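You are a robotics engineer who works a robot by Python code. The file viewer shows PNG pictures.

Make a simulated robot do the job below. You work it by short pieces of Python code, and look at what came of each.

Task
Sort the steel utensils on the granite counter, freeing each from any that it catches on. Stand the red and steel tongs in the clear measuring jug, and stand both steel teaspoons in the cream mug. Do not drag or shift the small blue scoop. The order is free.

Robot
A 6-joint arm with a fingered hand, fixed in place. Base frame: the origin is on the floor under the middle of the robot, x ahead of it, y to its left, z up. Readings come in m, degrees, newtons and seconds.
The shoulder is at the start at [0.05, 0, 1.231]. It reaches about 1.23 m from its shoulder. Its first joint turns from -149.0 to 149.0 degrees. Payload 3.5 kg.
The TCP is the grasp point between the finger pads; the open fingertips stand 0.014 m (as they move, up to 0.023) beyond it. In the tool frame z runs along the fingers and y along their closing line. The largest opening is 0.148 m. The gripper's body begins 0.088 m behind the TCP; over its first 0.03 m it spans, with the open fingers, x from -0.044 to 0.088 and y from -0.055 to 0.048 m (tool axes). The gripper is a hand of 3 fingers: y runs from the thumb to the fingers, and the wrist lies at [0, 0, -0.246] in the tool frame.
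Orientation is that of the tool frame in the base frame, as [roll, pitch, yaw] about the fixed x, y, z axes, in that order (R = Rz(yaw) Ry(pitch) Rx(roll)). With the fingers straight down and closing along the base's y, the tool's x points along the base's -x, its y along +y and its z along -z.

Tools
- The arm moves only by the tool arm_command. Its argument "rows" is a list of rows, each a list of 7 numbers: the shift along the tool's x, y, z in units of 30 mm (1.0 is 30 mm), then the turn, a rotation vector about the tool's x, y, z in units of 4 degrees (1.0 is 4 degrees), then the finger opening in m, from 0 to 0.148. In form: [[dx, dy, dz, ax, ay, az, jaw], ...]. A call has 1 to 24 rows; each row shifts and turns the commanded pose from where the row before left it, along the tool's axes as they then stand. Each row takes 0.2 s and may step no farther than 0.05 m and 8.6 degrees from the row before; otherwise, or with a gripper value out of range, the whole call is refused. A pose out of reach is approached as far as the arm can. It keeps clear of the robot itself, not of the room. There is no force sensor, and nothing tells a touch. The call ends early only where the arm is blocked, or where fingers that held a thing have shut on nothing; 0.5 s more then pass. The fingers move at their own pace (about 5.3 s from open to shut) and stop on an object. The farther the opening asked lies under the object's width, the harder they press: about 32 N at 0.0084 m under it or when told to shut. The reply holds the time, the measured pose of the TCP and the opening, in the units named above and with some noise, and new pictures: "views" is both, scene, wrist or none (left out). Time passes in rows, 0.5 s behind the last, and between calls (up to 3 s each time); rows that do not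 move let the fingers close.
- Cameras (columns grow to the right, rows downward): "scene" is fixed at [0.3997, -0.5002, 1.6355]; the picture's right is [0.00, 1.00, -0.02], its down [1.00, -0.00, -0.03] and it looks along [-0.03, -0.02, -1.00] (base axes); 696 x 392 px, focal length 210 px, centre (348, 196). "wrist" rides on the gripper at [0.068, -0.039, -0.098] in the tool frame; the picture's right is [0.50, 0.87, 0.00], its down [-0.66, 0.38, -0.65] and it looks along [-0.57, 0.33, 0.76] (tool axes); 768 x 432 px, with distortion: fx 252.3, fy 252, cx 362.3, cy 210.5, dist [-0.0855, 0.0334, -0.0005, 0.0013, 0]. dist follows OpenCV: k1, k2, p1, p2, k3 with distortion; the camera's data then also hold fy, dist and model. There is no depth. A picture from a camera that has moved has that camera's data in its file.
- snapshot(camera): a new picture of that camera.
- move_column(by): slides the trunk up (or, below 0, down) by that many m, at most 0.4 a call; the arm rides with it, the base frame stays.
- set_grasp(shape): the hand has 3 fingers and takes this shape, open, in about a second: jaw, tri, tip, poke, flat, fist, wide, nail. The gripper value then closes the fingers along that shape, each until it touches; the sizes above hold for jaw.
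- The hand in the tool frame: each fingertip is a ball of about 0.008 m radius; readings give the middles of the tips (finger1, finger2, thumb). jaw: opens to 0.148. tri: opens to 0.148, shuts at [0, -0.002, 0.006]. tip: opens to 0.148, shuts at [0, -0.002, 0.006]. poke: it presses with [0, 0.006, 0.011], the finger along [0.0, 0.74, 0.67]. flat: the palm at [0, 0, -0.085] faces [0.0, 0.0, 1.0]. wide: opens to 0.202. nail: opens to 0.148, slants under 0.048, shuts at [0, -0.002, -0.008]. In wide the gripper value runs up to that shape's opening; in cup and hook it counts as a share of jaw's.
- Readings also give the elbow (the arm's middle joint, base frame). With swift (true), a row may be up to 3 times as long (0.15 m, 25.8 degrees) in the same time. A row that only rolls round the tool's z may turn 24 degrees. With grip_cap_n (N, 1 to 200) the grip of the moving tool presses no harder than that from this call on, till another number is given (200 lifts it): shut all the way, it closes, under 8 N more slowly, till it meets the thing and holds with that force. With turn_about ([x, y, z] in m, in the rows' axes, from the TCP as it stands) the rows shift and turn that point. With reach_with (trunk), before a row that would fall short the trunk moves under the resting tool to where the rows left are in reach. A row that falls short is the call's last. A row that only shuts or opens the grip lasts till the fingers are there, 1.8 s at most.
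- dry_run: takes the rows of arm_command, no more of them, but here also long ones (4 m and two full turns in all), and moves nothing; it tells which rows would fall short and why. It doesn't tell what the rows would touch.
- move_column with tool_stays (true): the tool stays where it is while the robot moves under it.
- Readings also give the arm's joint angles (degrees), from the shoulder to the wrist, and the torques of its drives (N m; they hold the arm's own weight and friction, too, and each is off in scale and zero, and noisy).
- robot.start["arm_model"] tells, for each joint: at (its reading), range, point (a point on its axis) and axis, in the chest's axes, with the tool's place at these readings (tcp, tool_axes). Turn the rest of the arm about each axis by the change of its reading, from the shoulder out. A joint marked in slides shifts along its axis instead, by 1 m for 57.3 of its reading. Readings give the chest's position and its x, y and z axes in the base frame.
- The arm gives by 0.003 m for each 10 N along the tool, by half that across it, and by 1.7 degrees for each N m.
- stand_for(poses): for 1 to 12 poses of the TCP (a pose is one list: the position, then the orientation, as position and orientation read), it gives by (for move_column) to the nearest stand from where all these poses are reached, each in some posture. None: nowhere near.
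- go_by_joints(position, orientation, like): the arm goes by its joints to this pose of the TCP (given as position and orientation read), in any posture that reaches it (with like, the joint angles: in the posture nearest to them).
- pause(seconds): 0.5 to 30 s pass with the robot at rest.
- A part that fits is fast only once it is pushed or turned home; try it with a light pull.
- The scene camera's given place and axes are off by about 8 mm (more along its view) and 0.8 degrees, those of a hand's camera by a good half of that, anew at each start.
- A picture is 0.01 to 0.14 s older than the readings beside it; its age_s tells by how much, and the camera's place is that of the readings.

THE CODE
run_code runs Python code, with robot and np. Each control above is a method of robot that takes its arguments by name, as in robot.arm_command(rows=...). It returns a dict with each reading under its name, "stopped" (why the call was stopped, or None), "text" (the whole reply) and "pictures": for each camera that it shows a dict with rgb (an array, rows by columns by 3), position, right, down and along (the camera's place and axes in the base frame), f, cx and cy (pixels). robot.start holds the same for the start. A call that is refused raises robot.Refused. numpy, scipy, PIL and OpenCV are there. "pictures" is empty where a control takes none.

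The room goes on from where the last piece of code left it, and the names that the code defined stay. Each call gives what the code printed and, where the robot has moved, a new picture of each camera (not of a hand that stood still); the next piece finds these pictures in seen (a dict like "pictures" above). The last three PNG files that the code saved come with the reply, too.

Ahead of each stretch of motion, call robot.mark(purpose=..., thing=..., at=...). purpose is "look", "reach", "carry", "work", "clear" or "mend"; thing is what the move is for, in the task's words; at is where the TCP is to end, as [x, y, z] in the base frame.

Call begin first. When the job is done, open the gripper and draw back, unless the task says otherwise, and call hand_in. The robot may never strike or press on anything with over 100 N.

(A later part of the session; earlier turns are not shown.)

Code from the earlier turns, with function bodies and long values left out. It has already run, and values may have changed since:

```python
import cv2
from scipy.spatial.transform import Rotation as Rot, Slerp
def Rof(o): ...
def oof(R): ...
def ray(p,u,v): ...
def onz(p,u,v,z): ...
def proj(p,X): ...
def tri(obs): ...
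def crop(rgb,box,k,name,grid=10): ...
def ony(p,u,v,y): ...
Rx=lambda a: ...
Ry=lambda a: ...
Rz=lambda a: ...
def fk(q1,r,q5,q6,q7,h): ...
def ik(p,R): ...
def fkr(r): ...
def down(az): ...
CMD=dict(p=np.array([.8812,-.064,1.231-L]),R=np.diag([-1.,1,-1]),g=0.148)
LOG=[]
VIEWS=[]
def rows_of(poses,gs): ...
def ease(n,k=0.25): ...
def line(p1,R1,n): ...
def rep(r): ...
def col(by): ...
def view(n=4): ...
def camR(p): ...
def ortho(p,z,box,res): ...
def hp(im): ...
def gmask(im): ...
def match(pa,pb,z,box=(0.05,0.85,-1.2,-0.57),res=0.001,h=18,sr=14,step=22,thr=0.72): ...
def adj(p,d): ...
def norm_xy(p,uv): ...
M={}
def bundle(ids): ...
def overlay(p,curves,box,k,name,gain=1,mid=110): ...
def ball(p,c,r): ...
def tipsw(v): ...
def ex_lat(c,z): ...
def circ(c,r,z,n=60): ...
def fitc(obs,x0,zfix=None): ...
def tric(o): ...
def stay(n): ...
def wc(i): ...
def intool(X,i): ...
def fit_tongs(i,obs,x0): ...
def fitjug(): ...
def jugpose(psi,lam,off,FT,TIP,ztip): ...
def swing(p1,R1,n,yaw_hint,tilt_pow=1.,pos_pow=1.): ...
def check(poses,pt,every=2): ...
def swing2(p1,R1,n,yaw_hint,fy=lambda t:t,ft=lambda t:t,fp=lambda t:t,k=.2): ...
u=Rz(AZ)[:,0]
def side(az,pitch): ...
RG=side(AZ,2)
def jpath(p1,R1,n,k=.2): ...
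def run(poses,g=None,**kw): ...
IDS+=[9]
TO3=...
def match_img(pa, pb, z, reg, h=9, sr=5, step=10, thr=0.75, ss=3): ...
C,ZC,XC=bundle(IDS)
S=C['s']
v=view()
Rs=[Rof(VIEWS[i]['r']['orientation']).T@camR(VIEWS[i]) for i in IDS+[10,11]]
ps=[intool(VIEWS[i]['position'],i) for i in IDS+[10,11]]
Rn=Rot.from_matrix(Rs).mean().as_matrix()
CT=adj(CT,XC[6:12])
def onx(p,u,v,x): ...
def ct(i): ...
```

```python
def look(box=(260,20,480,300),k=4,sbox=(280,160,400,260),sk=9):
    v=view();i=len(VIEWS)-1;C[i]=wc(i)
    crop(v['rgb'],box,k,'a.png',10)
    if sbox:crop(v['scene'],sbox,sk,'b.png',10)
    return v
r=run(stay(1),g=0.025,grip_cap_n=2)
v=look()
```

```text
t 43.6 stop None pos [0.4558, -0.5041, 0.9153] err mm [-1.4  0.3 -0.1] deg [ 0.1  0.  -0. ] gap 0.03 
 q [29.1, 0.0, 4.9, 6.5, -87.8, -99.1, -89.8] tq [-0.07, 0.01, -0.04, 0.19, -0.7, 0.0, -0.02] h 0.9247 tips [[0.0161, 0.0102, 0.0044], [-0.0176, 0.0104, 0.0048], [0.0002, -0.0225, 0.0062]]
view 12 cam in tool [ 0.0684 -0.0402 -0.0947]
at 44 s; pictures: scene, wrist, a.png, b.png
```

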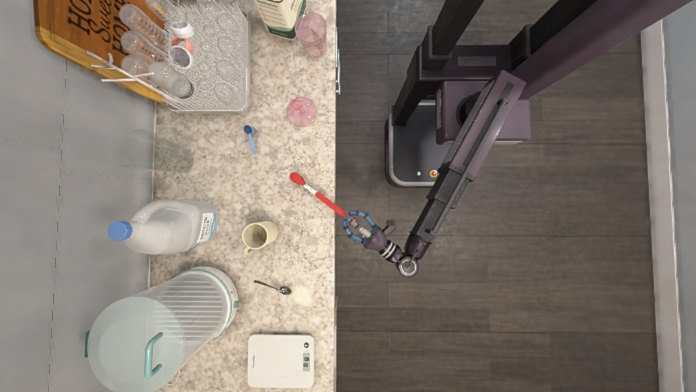

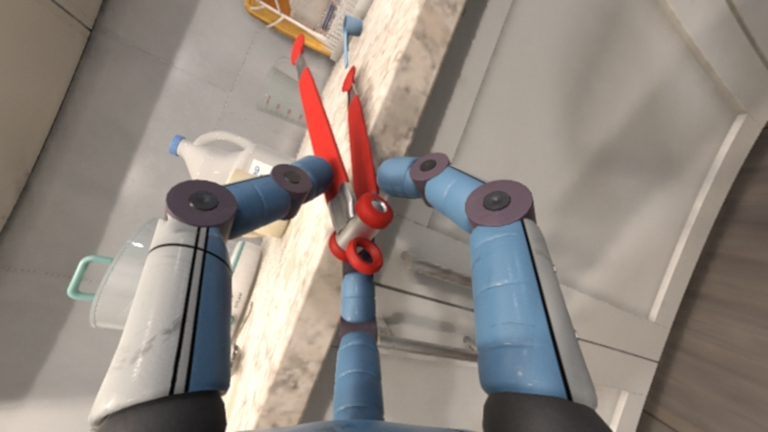

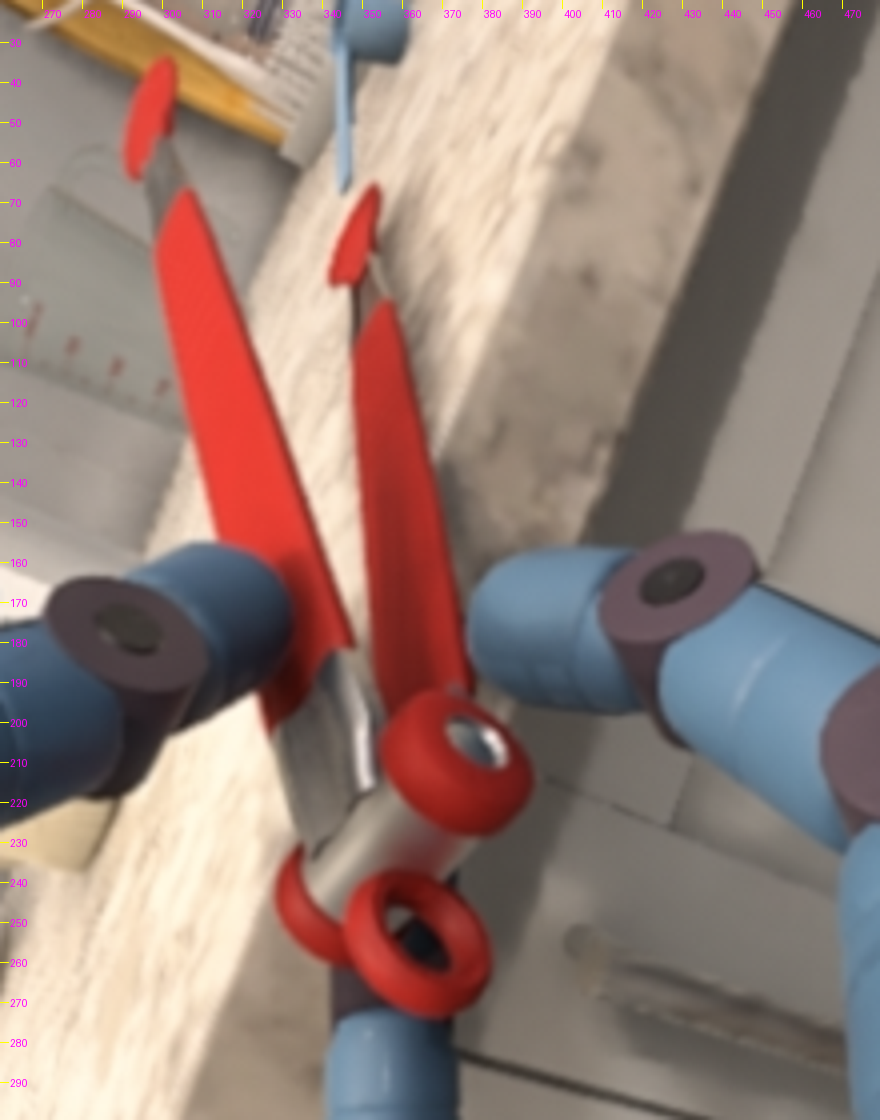

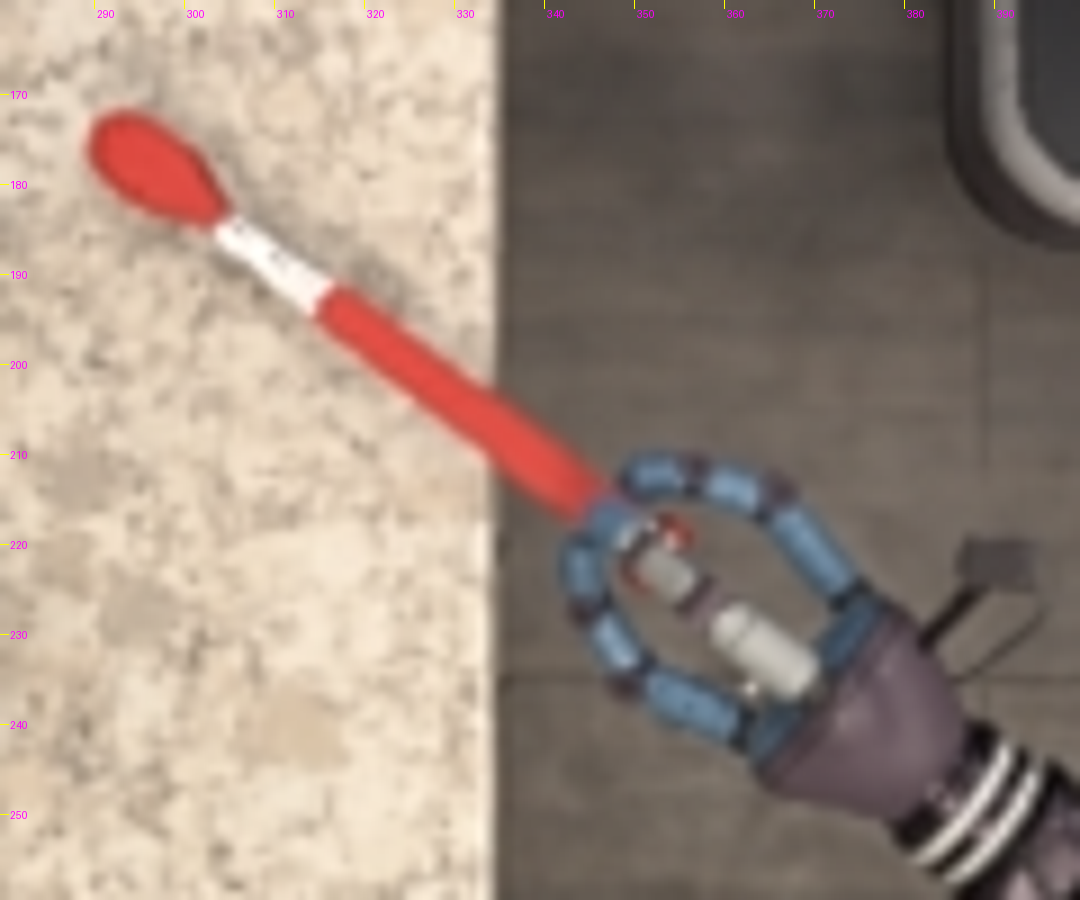

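```python
r=run(stay(3),g=0.0,grip_cap_n=9)
v=look()
```

```text
t 44.6 stop None pos [0.4557, -0.5041, 0.9155] err mm [-1.5  0.3  0.1] deg [ 0.1  0.  -0. ] gap 0.0266 
 q [29.1, 0.0, 4.9, 6.5, -87.9, -99.1, -89.7] tq [-0.23, -0.04, 0.15, 0.18, -0.55, 0.02, -0.03] h 0.9247 tips [[0.0139, 0.007, 0.0028], [-0.016, 0.0074, 0.0035], [-0.0002, -0.0162, 0.0042]]
view 13 cam in tool [ 0.0685 -0.0402 -0.0946]
at 45 s; pictures: scene, wrist, a.png, b.png
```

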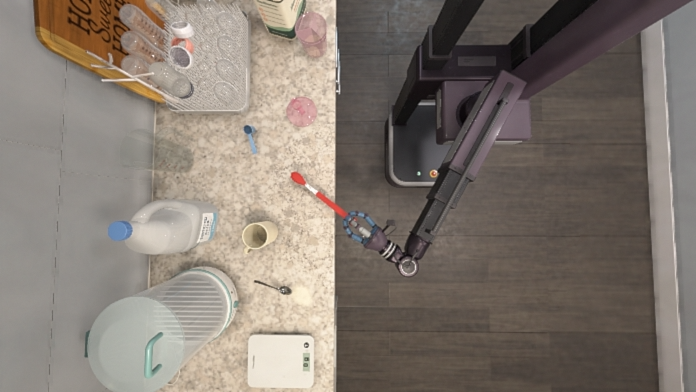

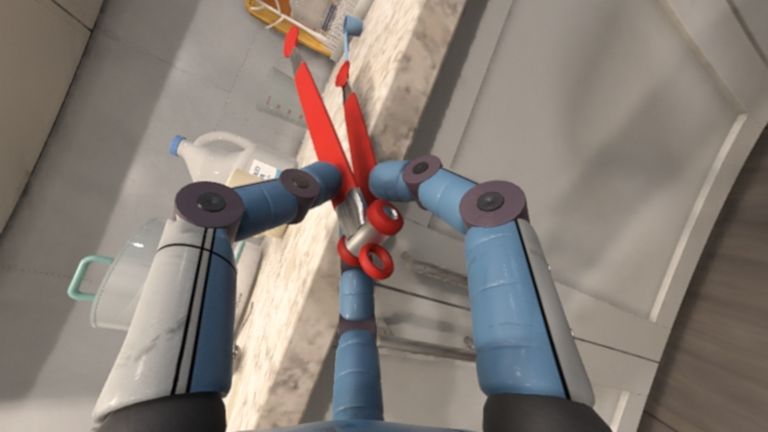

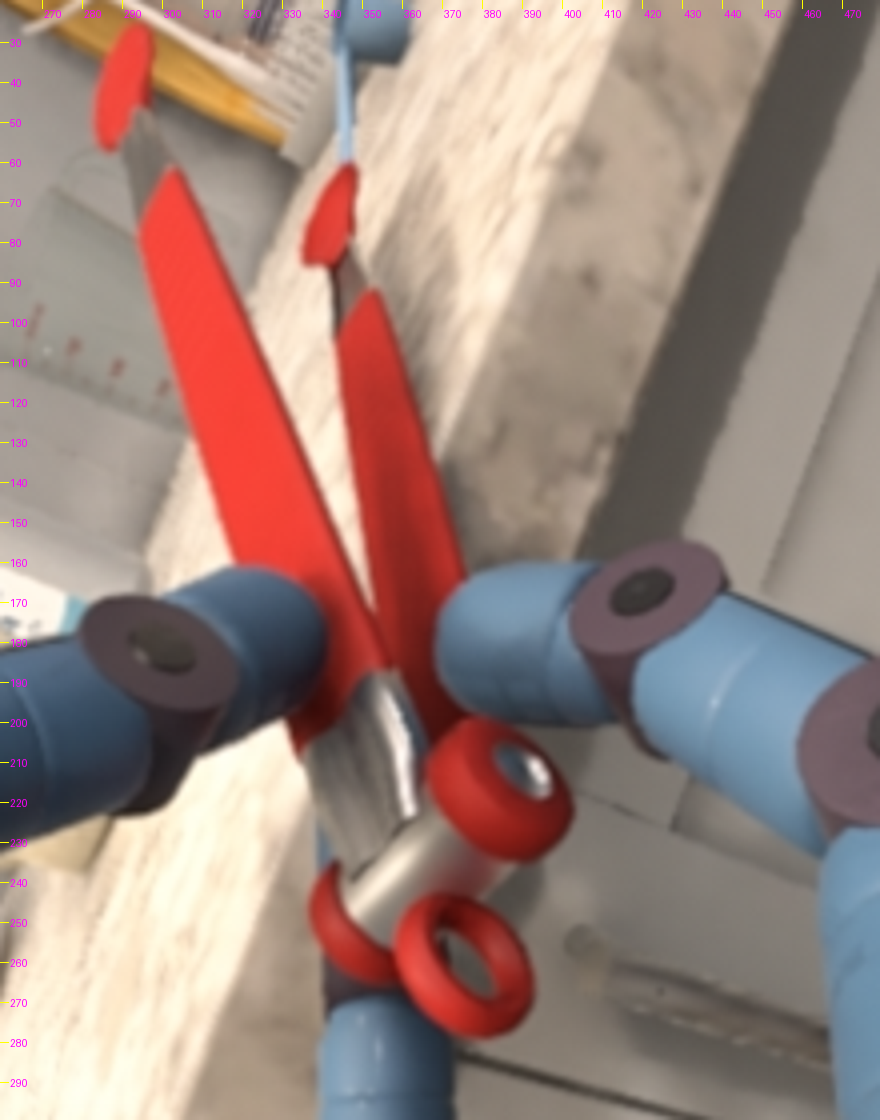

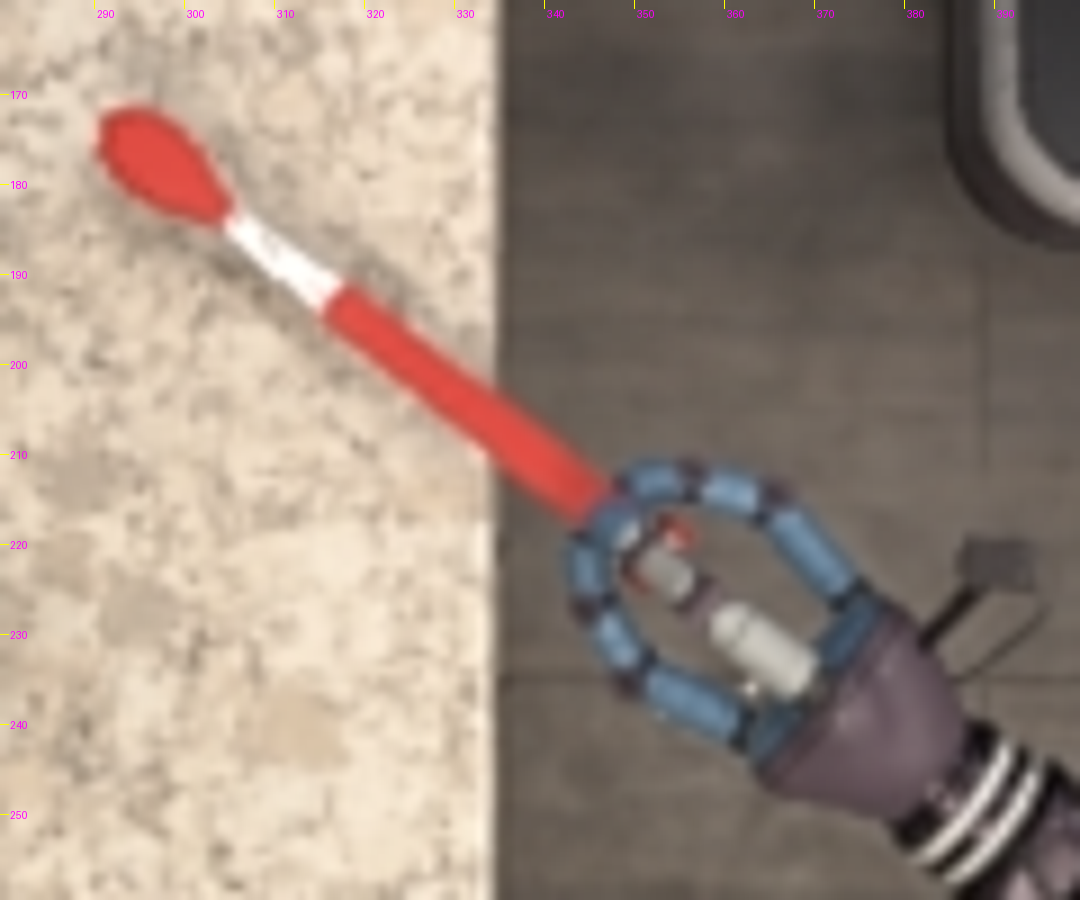

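```python
for nm,ring,riv,far,un,uf in [(11,(356,255.5),(371.5,204.5),(338,245),(342.5,181),(322.5,204)),(12,(363.5,255),(378.5,204.5),(344,244),(348,181.5),(327,203)),(13,(375.5,260.5),(390,211),(353,250),(359,187),(334.5,210))]:
    print(nm,'ring',onx(CT,*ring,-.001),'rivet',onx(CT,*riv,.0135),'un',onx(CT,*un,.0075),'uf',onx(CT,*uf,-.0095))
for i,uv in [(11,(373.5,177)),(12,(377,177)),(13,(376.5,165))]:print(i,'lower near edge',onx(CT,*uv,.0075))
for i,uv in [(11,(351.5,190)),(12,(354.5,190)),(13,(358,185))]:print(i,'lower far edge',onx(CT,*uv,-.0095))
print(LOG[-1]['text'])
overlay(ct(13),[ball(CT,np.array(c),.008) for c in VIEWS[13]['r']['fingertips']],(290,140,430,290),7,'a.png')
```

```text
11 ring [-0.001   0.0011 -0.0312] rivet [ 0.0135 -0.0002 -0.0165] un [ 0.0075 -0.0109 -0.0003] uf [-0.0095 -0.013   0.0004]
12 ring [-0.001   0.0045 -0.0297] rivet [ 0.0135  0.0032 -0.0144] un [ 0.0075 -0.0082  0.0013] uf [-0.0095 -0.0108  0.0024]
13 ring [-0.001   0.01   -0.0302] rivet [ 0.0135  0.0087 -0.0153] un [ 0.0075 -0.0025  0.001 ] uf [-0.0095 -0.0065 -0.0003]
11 lower near edge [0.0075 0.006  0.0156]
12 lower near edge [0.0075 0.0082 0.0172]
13 lower near edge [0.0075 0.0086 0.0297]
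11 lower far edge [-0.0095  0.0022  0.0219]
12 lower far edge [-0.0095  0.0041  0.0232]
13 lower far edge [-0.0095  0.0064  0.0297]
t: 44.6
position: [0.4557, -0.5041, 0.9155]
orientation: [-92.1, -0.1, 141.8]
finger_gap: 0.0266
shape: jaw
fingertips: [[0.0139, 0.007, 0.0028], [-0.016, 0.0074, 0.0035], [-0.0002, -0.0162, 0.0042]]
joint angles: [29.1, 0.0, 4.9, 6.5, -87.9, -99.1, -89.7]
joint torques: [-0.23, -0.04, 0.15, 0.18, -0.55, 0.02, -0.03]
elbow: [0.5218, -0.2628, 0.9234]
joints allow a turn about the tool's z of: [260.0, -80.0]
trunk travel left (down, up): [-0.439, 0.531]
chest position: [-0.001, 0.0004, 0.9247]
chest axes: [[1.0, 0.0, 0.0001], [0.0, 1.0, 0.0], [-0.0001, 0.0, 1.0]]
at 45 s; pictures: a.png
```

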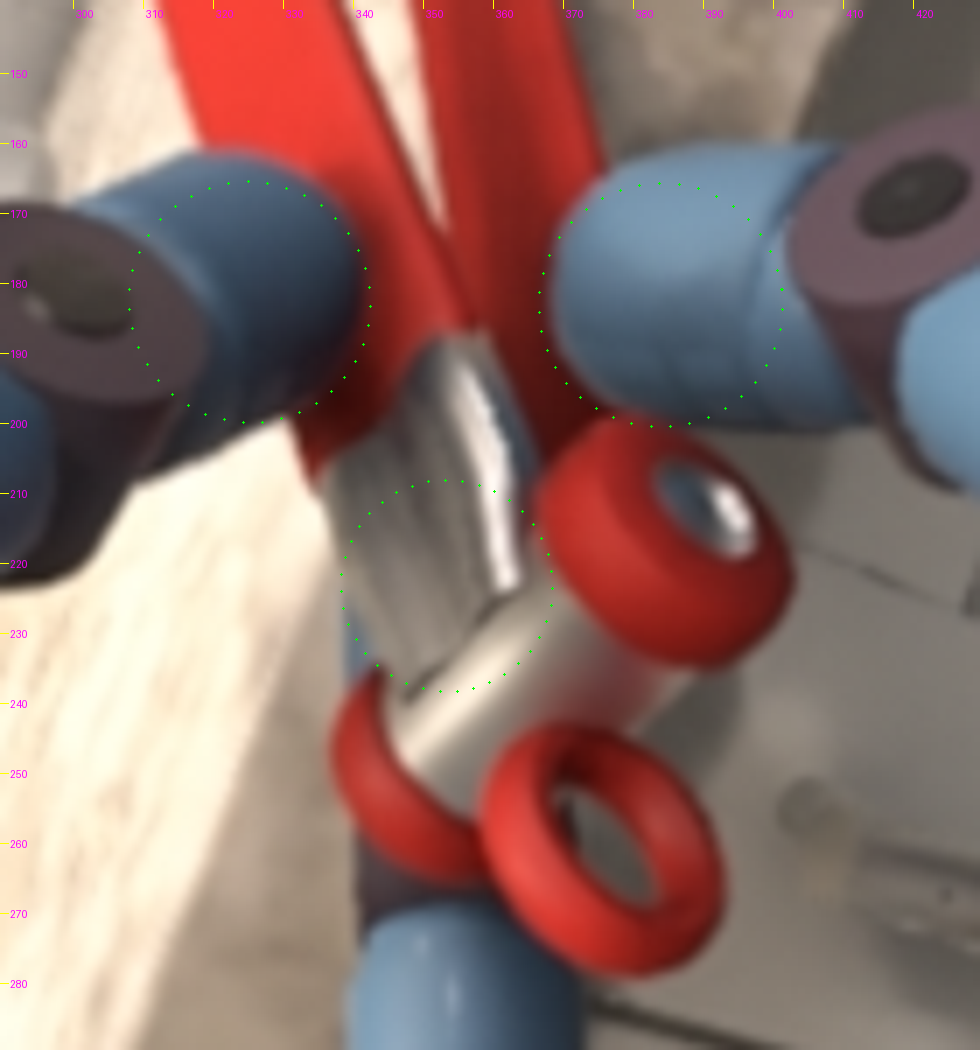

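```python
AZ2=-102.;RG2=side(AZ2,2);u2=Rz(AZ2)[:,0]
PG2=np.array([.362,-.528,.9155]);print(ik(PG2,RG2))
robot.mark(purpose='mend',thing='red and steel tongs',at=PG2.tolist())
col(0.010)
r=run(line(PG2,RG2,12))
v=look(sbox=(260,140,400,250),sk=8)
```

```text
[ 38.4061   0.4633 -87.7672 -63.6112 -90.9928   0.9241]
t 45.6 stop None pos [0.4571, -0.5044, 0.925] err mm [-0.1 -0.  -0.4] deg [ 0.1  0.  -0. ] gap 0.0173 
 q [29.2, 0.0, 4.9, 6.5, -87.8, -99.0, -89.8] tq [-0.5, 0.01, -0.19, 0.16, -0.75, -0.13, -0.02] h 0.9328 tips [[0.0115, 0.0046, 0.003], [-0.0103, 0.0052, 0.0034], [-0.0008, -0.0123, 0.0042]]
t 48.5 stop None pos [0.3626, -0.527, 0.9254] err mm [0.6 1.  0. ] deg [-0.   0.3  0.3] gap 0.0152 
 q [38.4, 0.0, 0.1, 1.1, -87.9, -63.3, -91.1] tq [1.98, -0.04, -2.25, -1.95, 0.04, -0.7, 0.0] h 0.9328 tips [[0.0072, 0.0052, 0.0026], [-0.0097, 0.0035, 0.0035], [-0.0008, -0.0123, 0.0042]]
view 14 cam in tool [ 0.0684 -0.0394 -0.096 ]
at 48 s; pictures: scene, wrist, a.png, b.png
```

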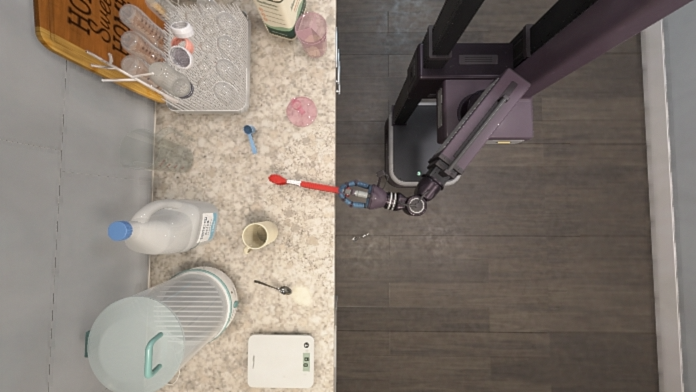

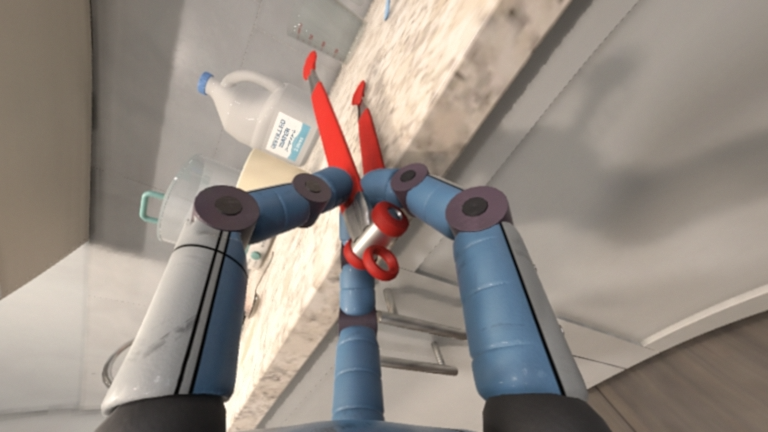

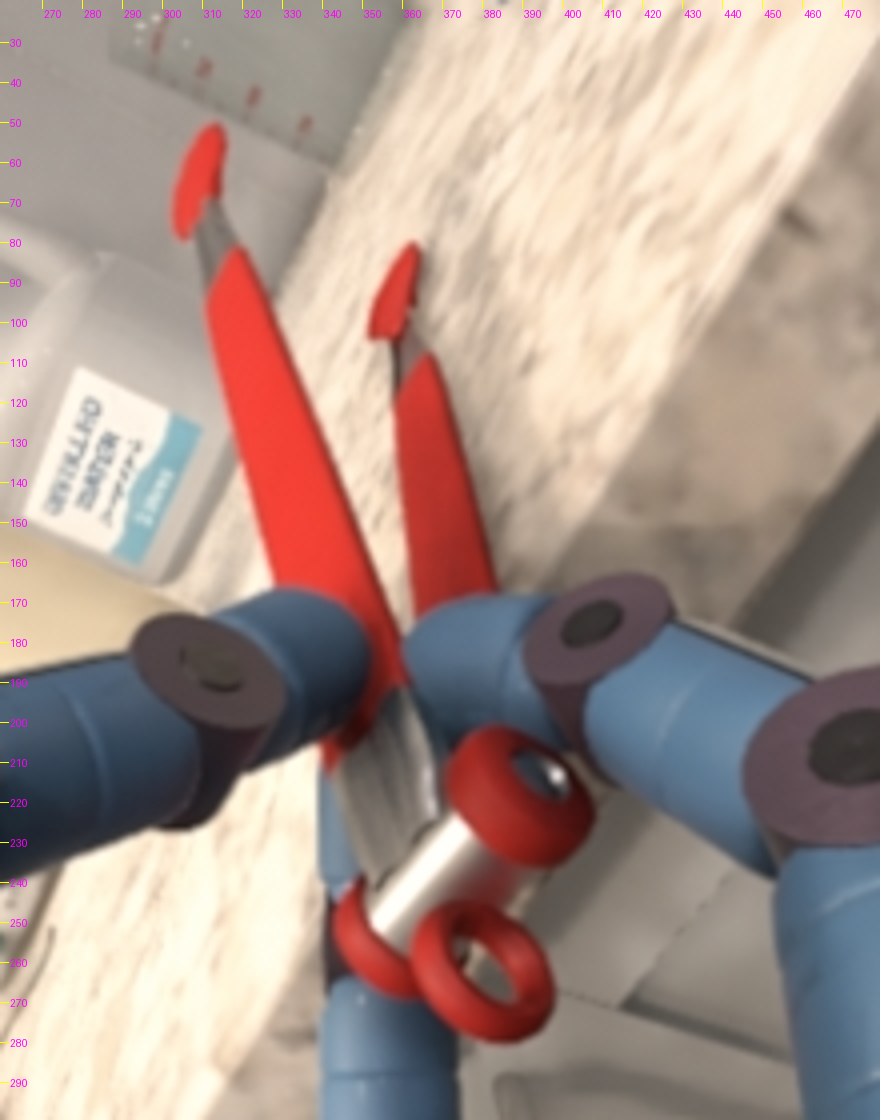

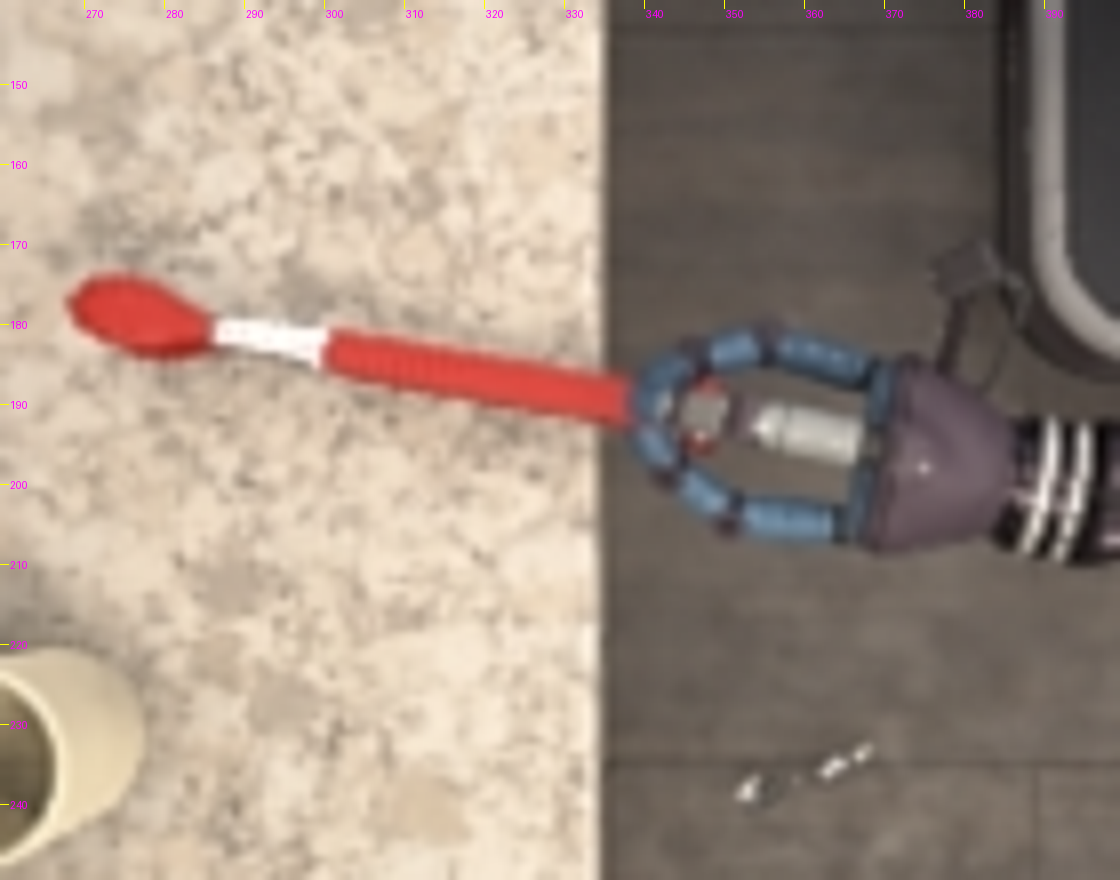

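```python
r=run(stay(1),g=0.05)
col(-0.012)
v=look(sbox=(260,140,400,250),sk=8)
```

```text
t 50.1 stop None pos [0.3608, -0.5269, 0.9252] err mm [-1.2  1.1 -0.2] deg [ 0.1  0.1 -0. ] gap 0.05 
 q [38.5, 0.0, 0.1, 1.1, -87.7, -63.4, -91.1] tq [-0.12, 0.0, 0.12, 0.08, -0.91, 0.02, -0.02] h 0.9328 tips [[0.0274, 0.0161, 0.0057], [-0.0291, 0.0166, 0.0058], [-0.0003, -0.0324, 0.0054]]
t 50.9 stop None pos [0.3611, -0.5278, 0.9136] err mm [-0.9  0.2  0.2] deg [-0.2  0.1  0.2] gap 0.0494 
 q [38.5, 0.0, 0.1, 1.1, -87.9, -63.4, -91.1] tq [0.03, -0.02, -0.19, 0.04, -0.95, 0.03, 0.0] h 0.9218 tips [[0.0274, 0.0161, 0.0057], [-0.0291, 0.0166, 0.0058], [-0.0003, -0.0324, 0.0054]]
view 15 cam in tool [ 0.07   -0.0396 -0.0971]
at 51 s; pictures: scene, wrist, a.png, b.png
```

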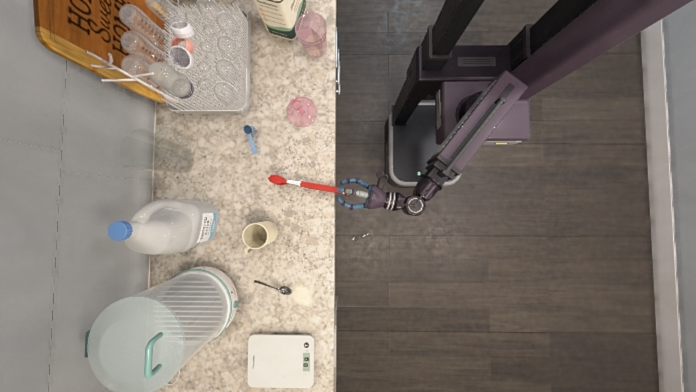

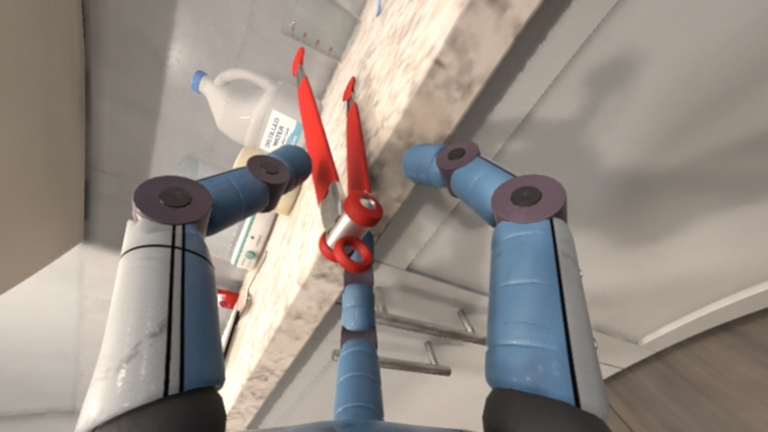

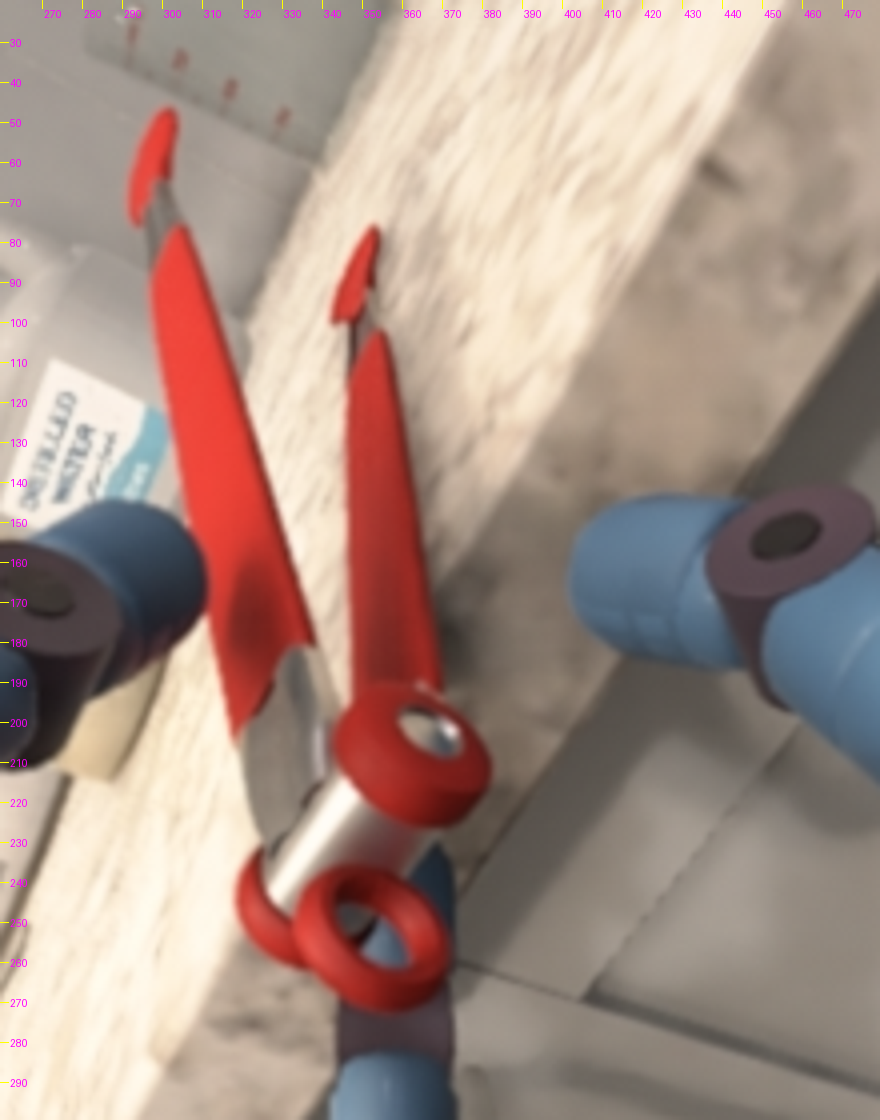

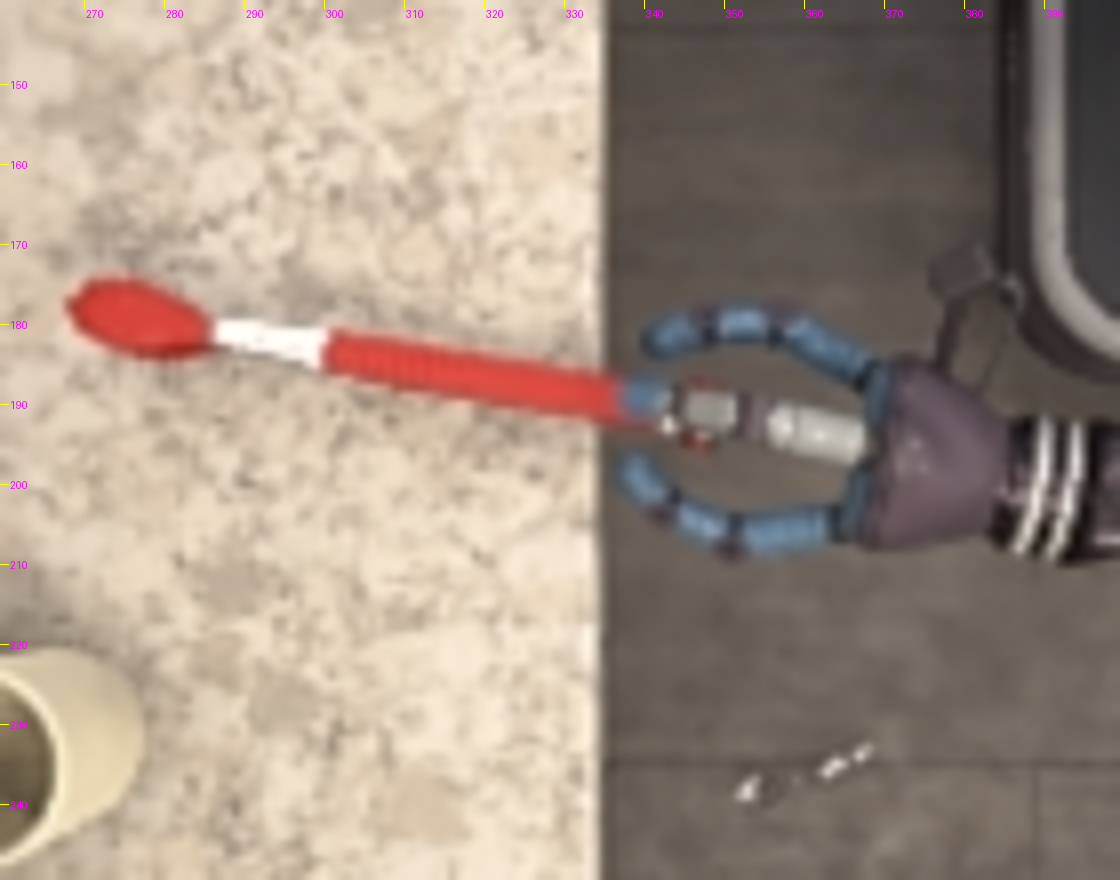

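```python
r=run(stay(6),g=0.0,grip_cap_n=1.5)
v=look(sbox=(260,140,400,250),sk=8)
```

```text
t 53.5 stop None pos [0.3609, -0.5278, 0.9138] err mm [-1.1  0.2  0.4] deg [-0.2  0.1  0.2] gap 0.0253 
 q [38.5, 0.0, 0.1, 1.1, -87.9, -63.5, -91.1] tq [-0.08, -0.04, 0.19, 0.19, -0.9, 0.08, -0.01] h 0.922 tips [[0.0103, 0.0058, 0.0052], [-0.0141, 0.0079, 0.0055], [-0.0001, -0.0263, 0.0065]]
view 16 cam in tool [ 0.0701 -0.0397 -0.0971]
at 53 s; pictures: scene, wrist, a.png, b.png
```

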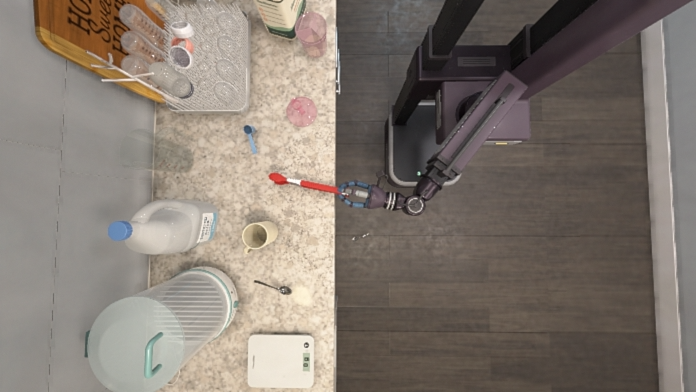

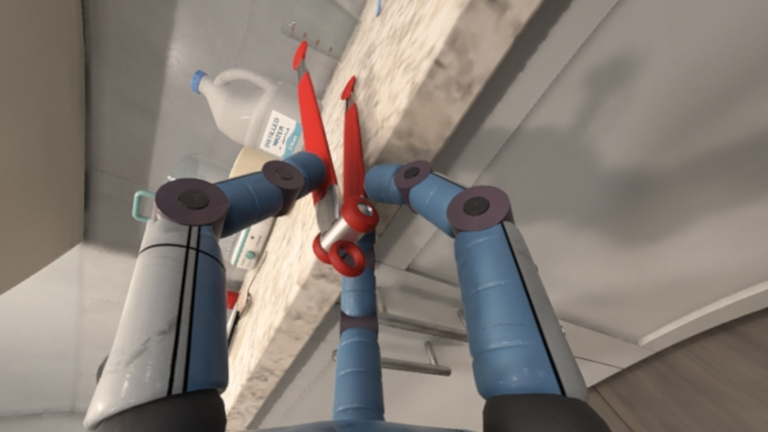

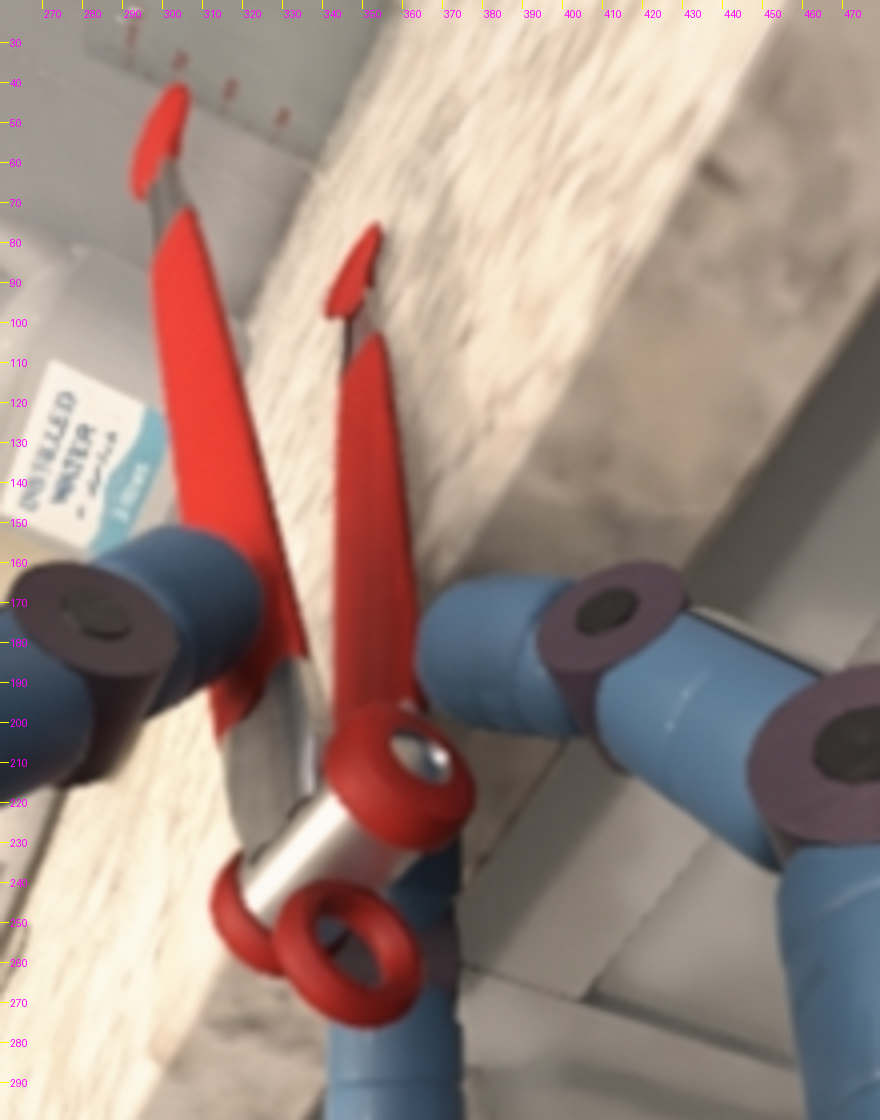

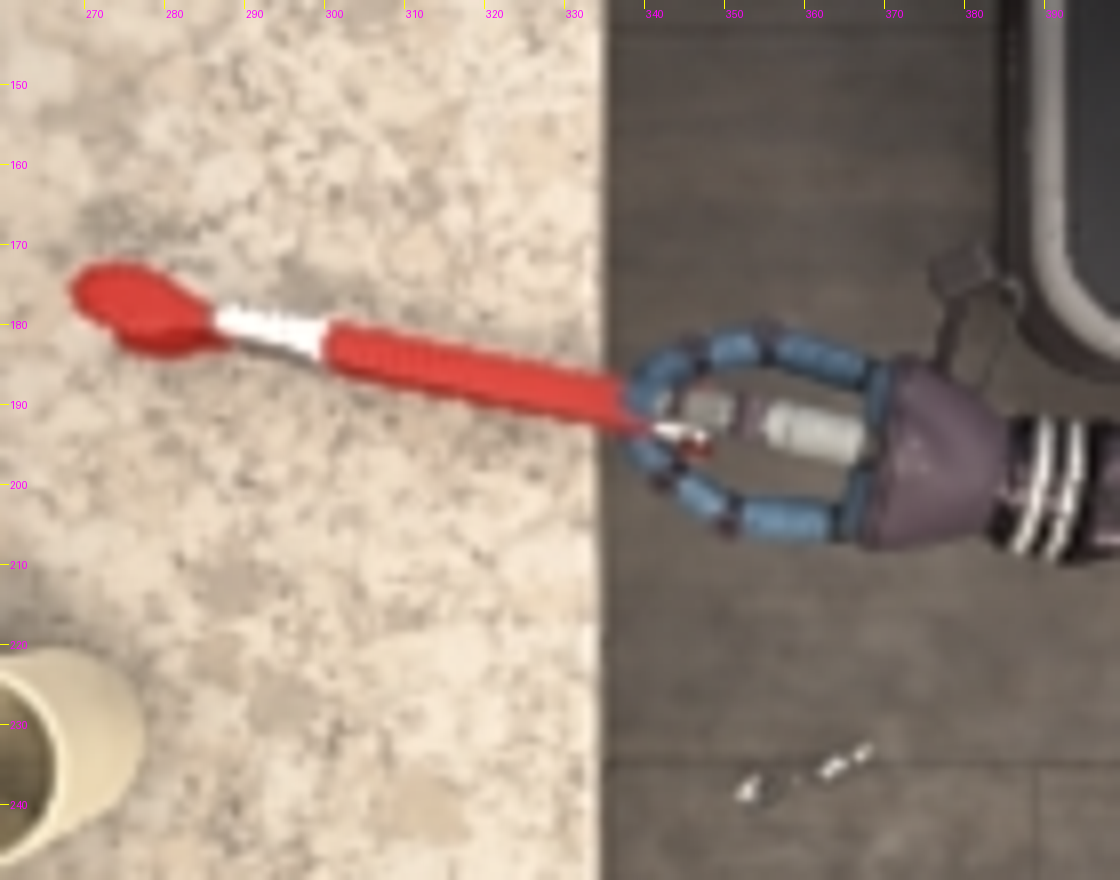

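```python
r=run(stay(4),g=0.0,grip_cap_n=7)
v=look(sbox=(260,140,400,250),sk=8)
```

```text
t 54.3 stop None pos [0.3608, -0.5278, 0.9139] err mm [-1.2  0.2  0.5] deg [-0.2  0.1  0. ] gap 0.0241 
 q [38.5, 0.0, 0.1, 1.1, -87.9, -63.5, -91.1] tq [-0.47, -0.02, 0.32, 0.51, -0.73, 0.16, 0.0] h 0.922 tips [[0.0093, 0.0046, 0.0037], [-0.0115, 0.0075, 0.0047], [0.0, -0.025, 0.0059]]
view 17 cam in tool [ 0.0702 -0.0399 -0.097 ]
at 54 s; pictures: scene, wrist, a.png, b.png
```

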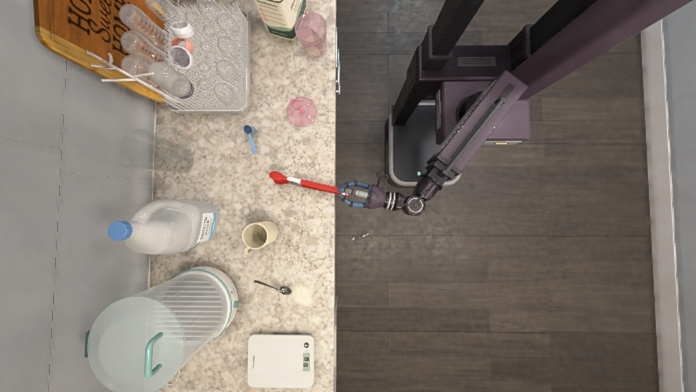

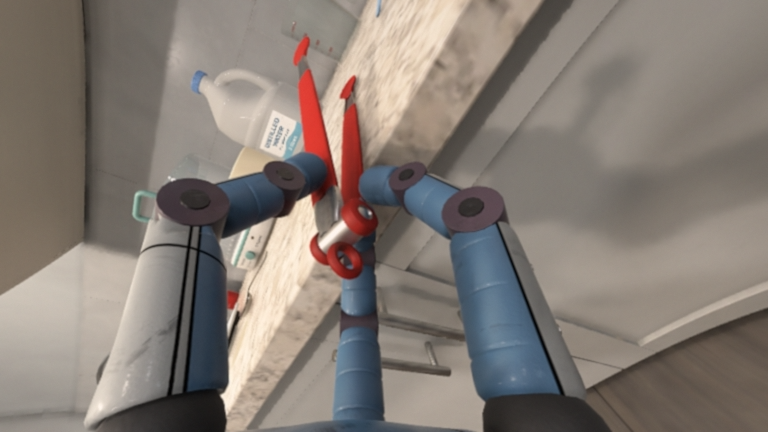

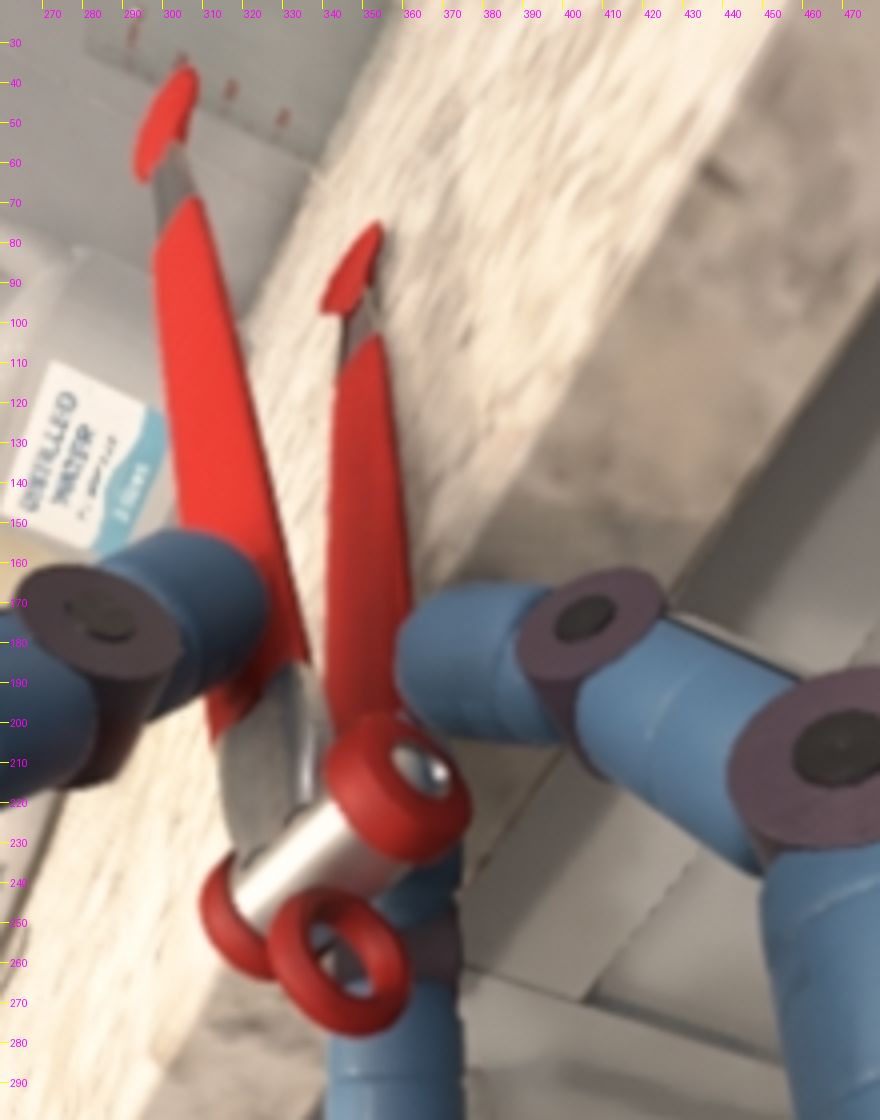

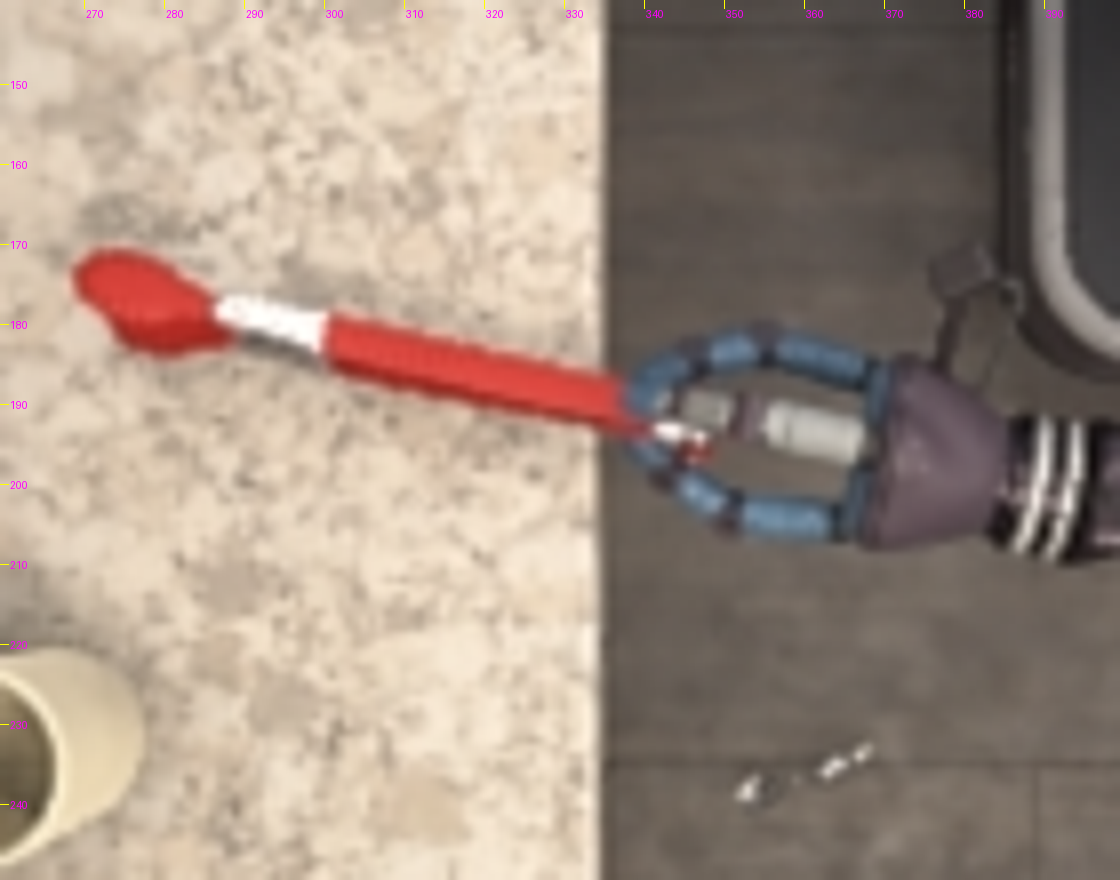

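```python
r=run(stay(5),g=0.0,grip_cap_n=14)
v=look(sbox=(260,140,400,250),sk=8)
```

```text
t 55.4 stop None pos [0.361, -0.5279, 0.9137] err mm [-1.   0.1  0.3] deg [-0.1  0.1  0.2] gap 0.0241 
 q [38.5, 0.0, 0.1, 1.1, -87.9, -63.4, -91.1] tq [-0.27, -0.02, 0.03, -0.14, -0.88, 0.08, -0.01] h 0.922 tips [[0.0059, 0.0035, 0.0035], [-0.0105, 0.0054, 0.0039], [0.0, -0.0238, 0.0059]]
view 18 cam in tool [ 0.07   -0.0397 -0.097 ]
at 55 s; pictures: scene, wrist, a.png, b.png
```

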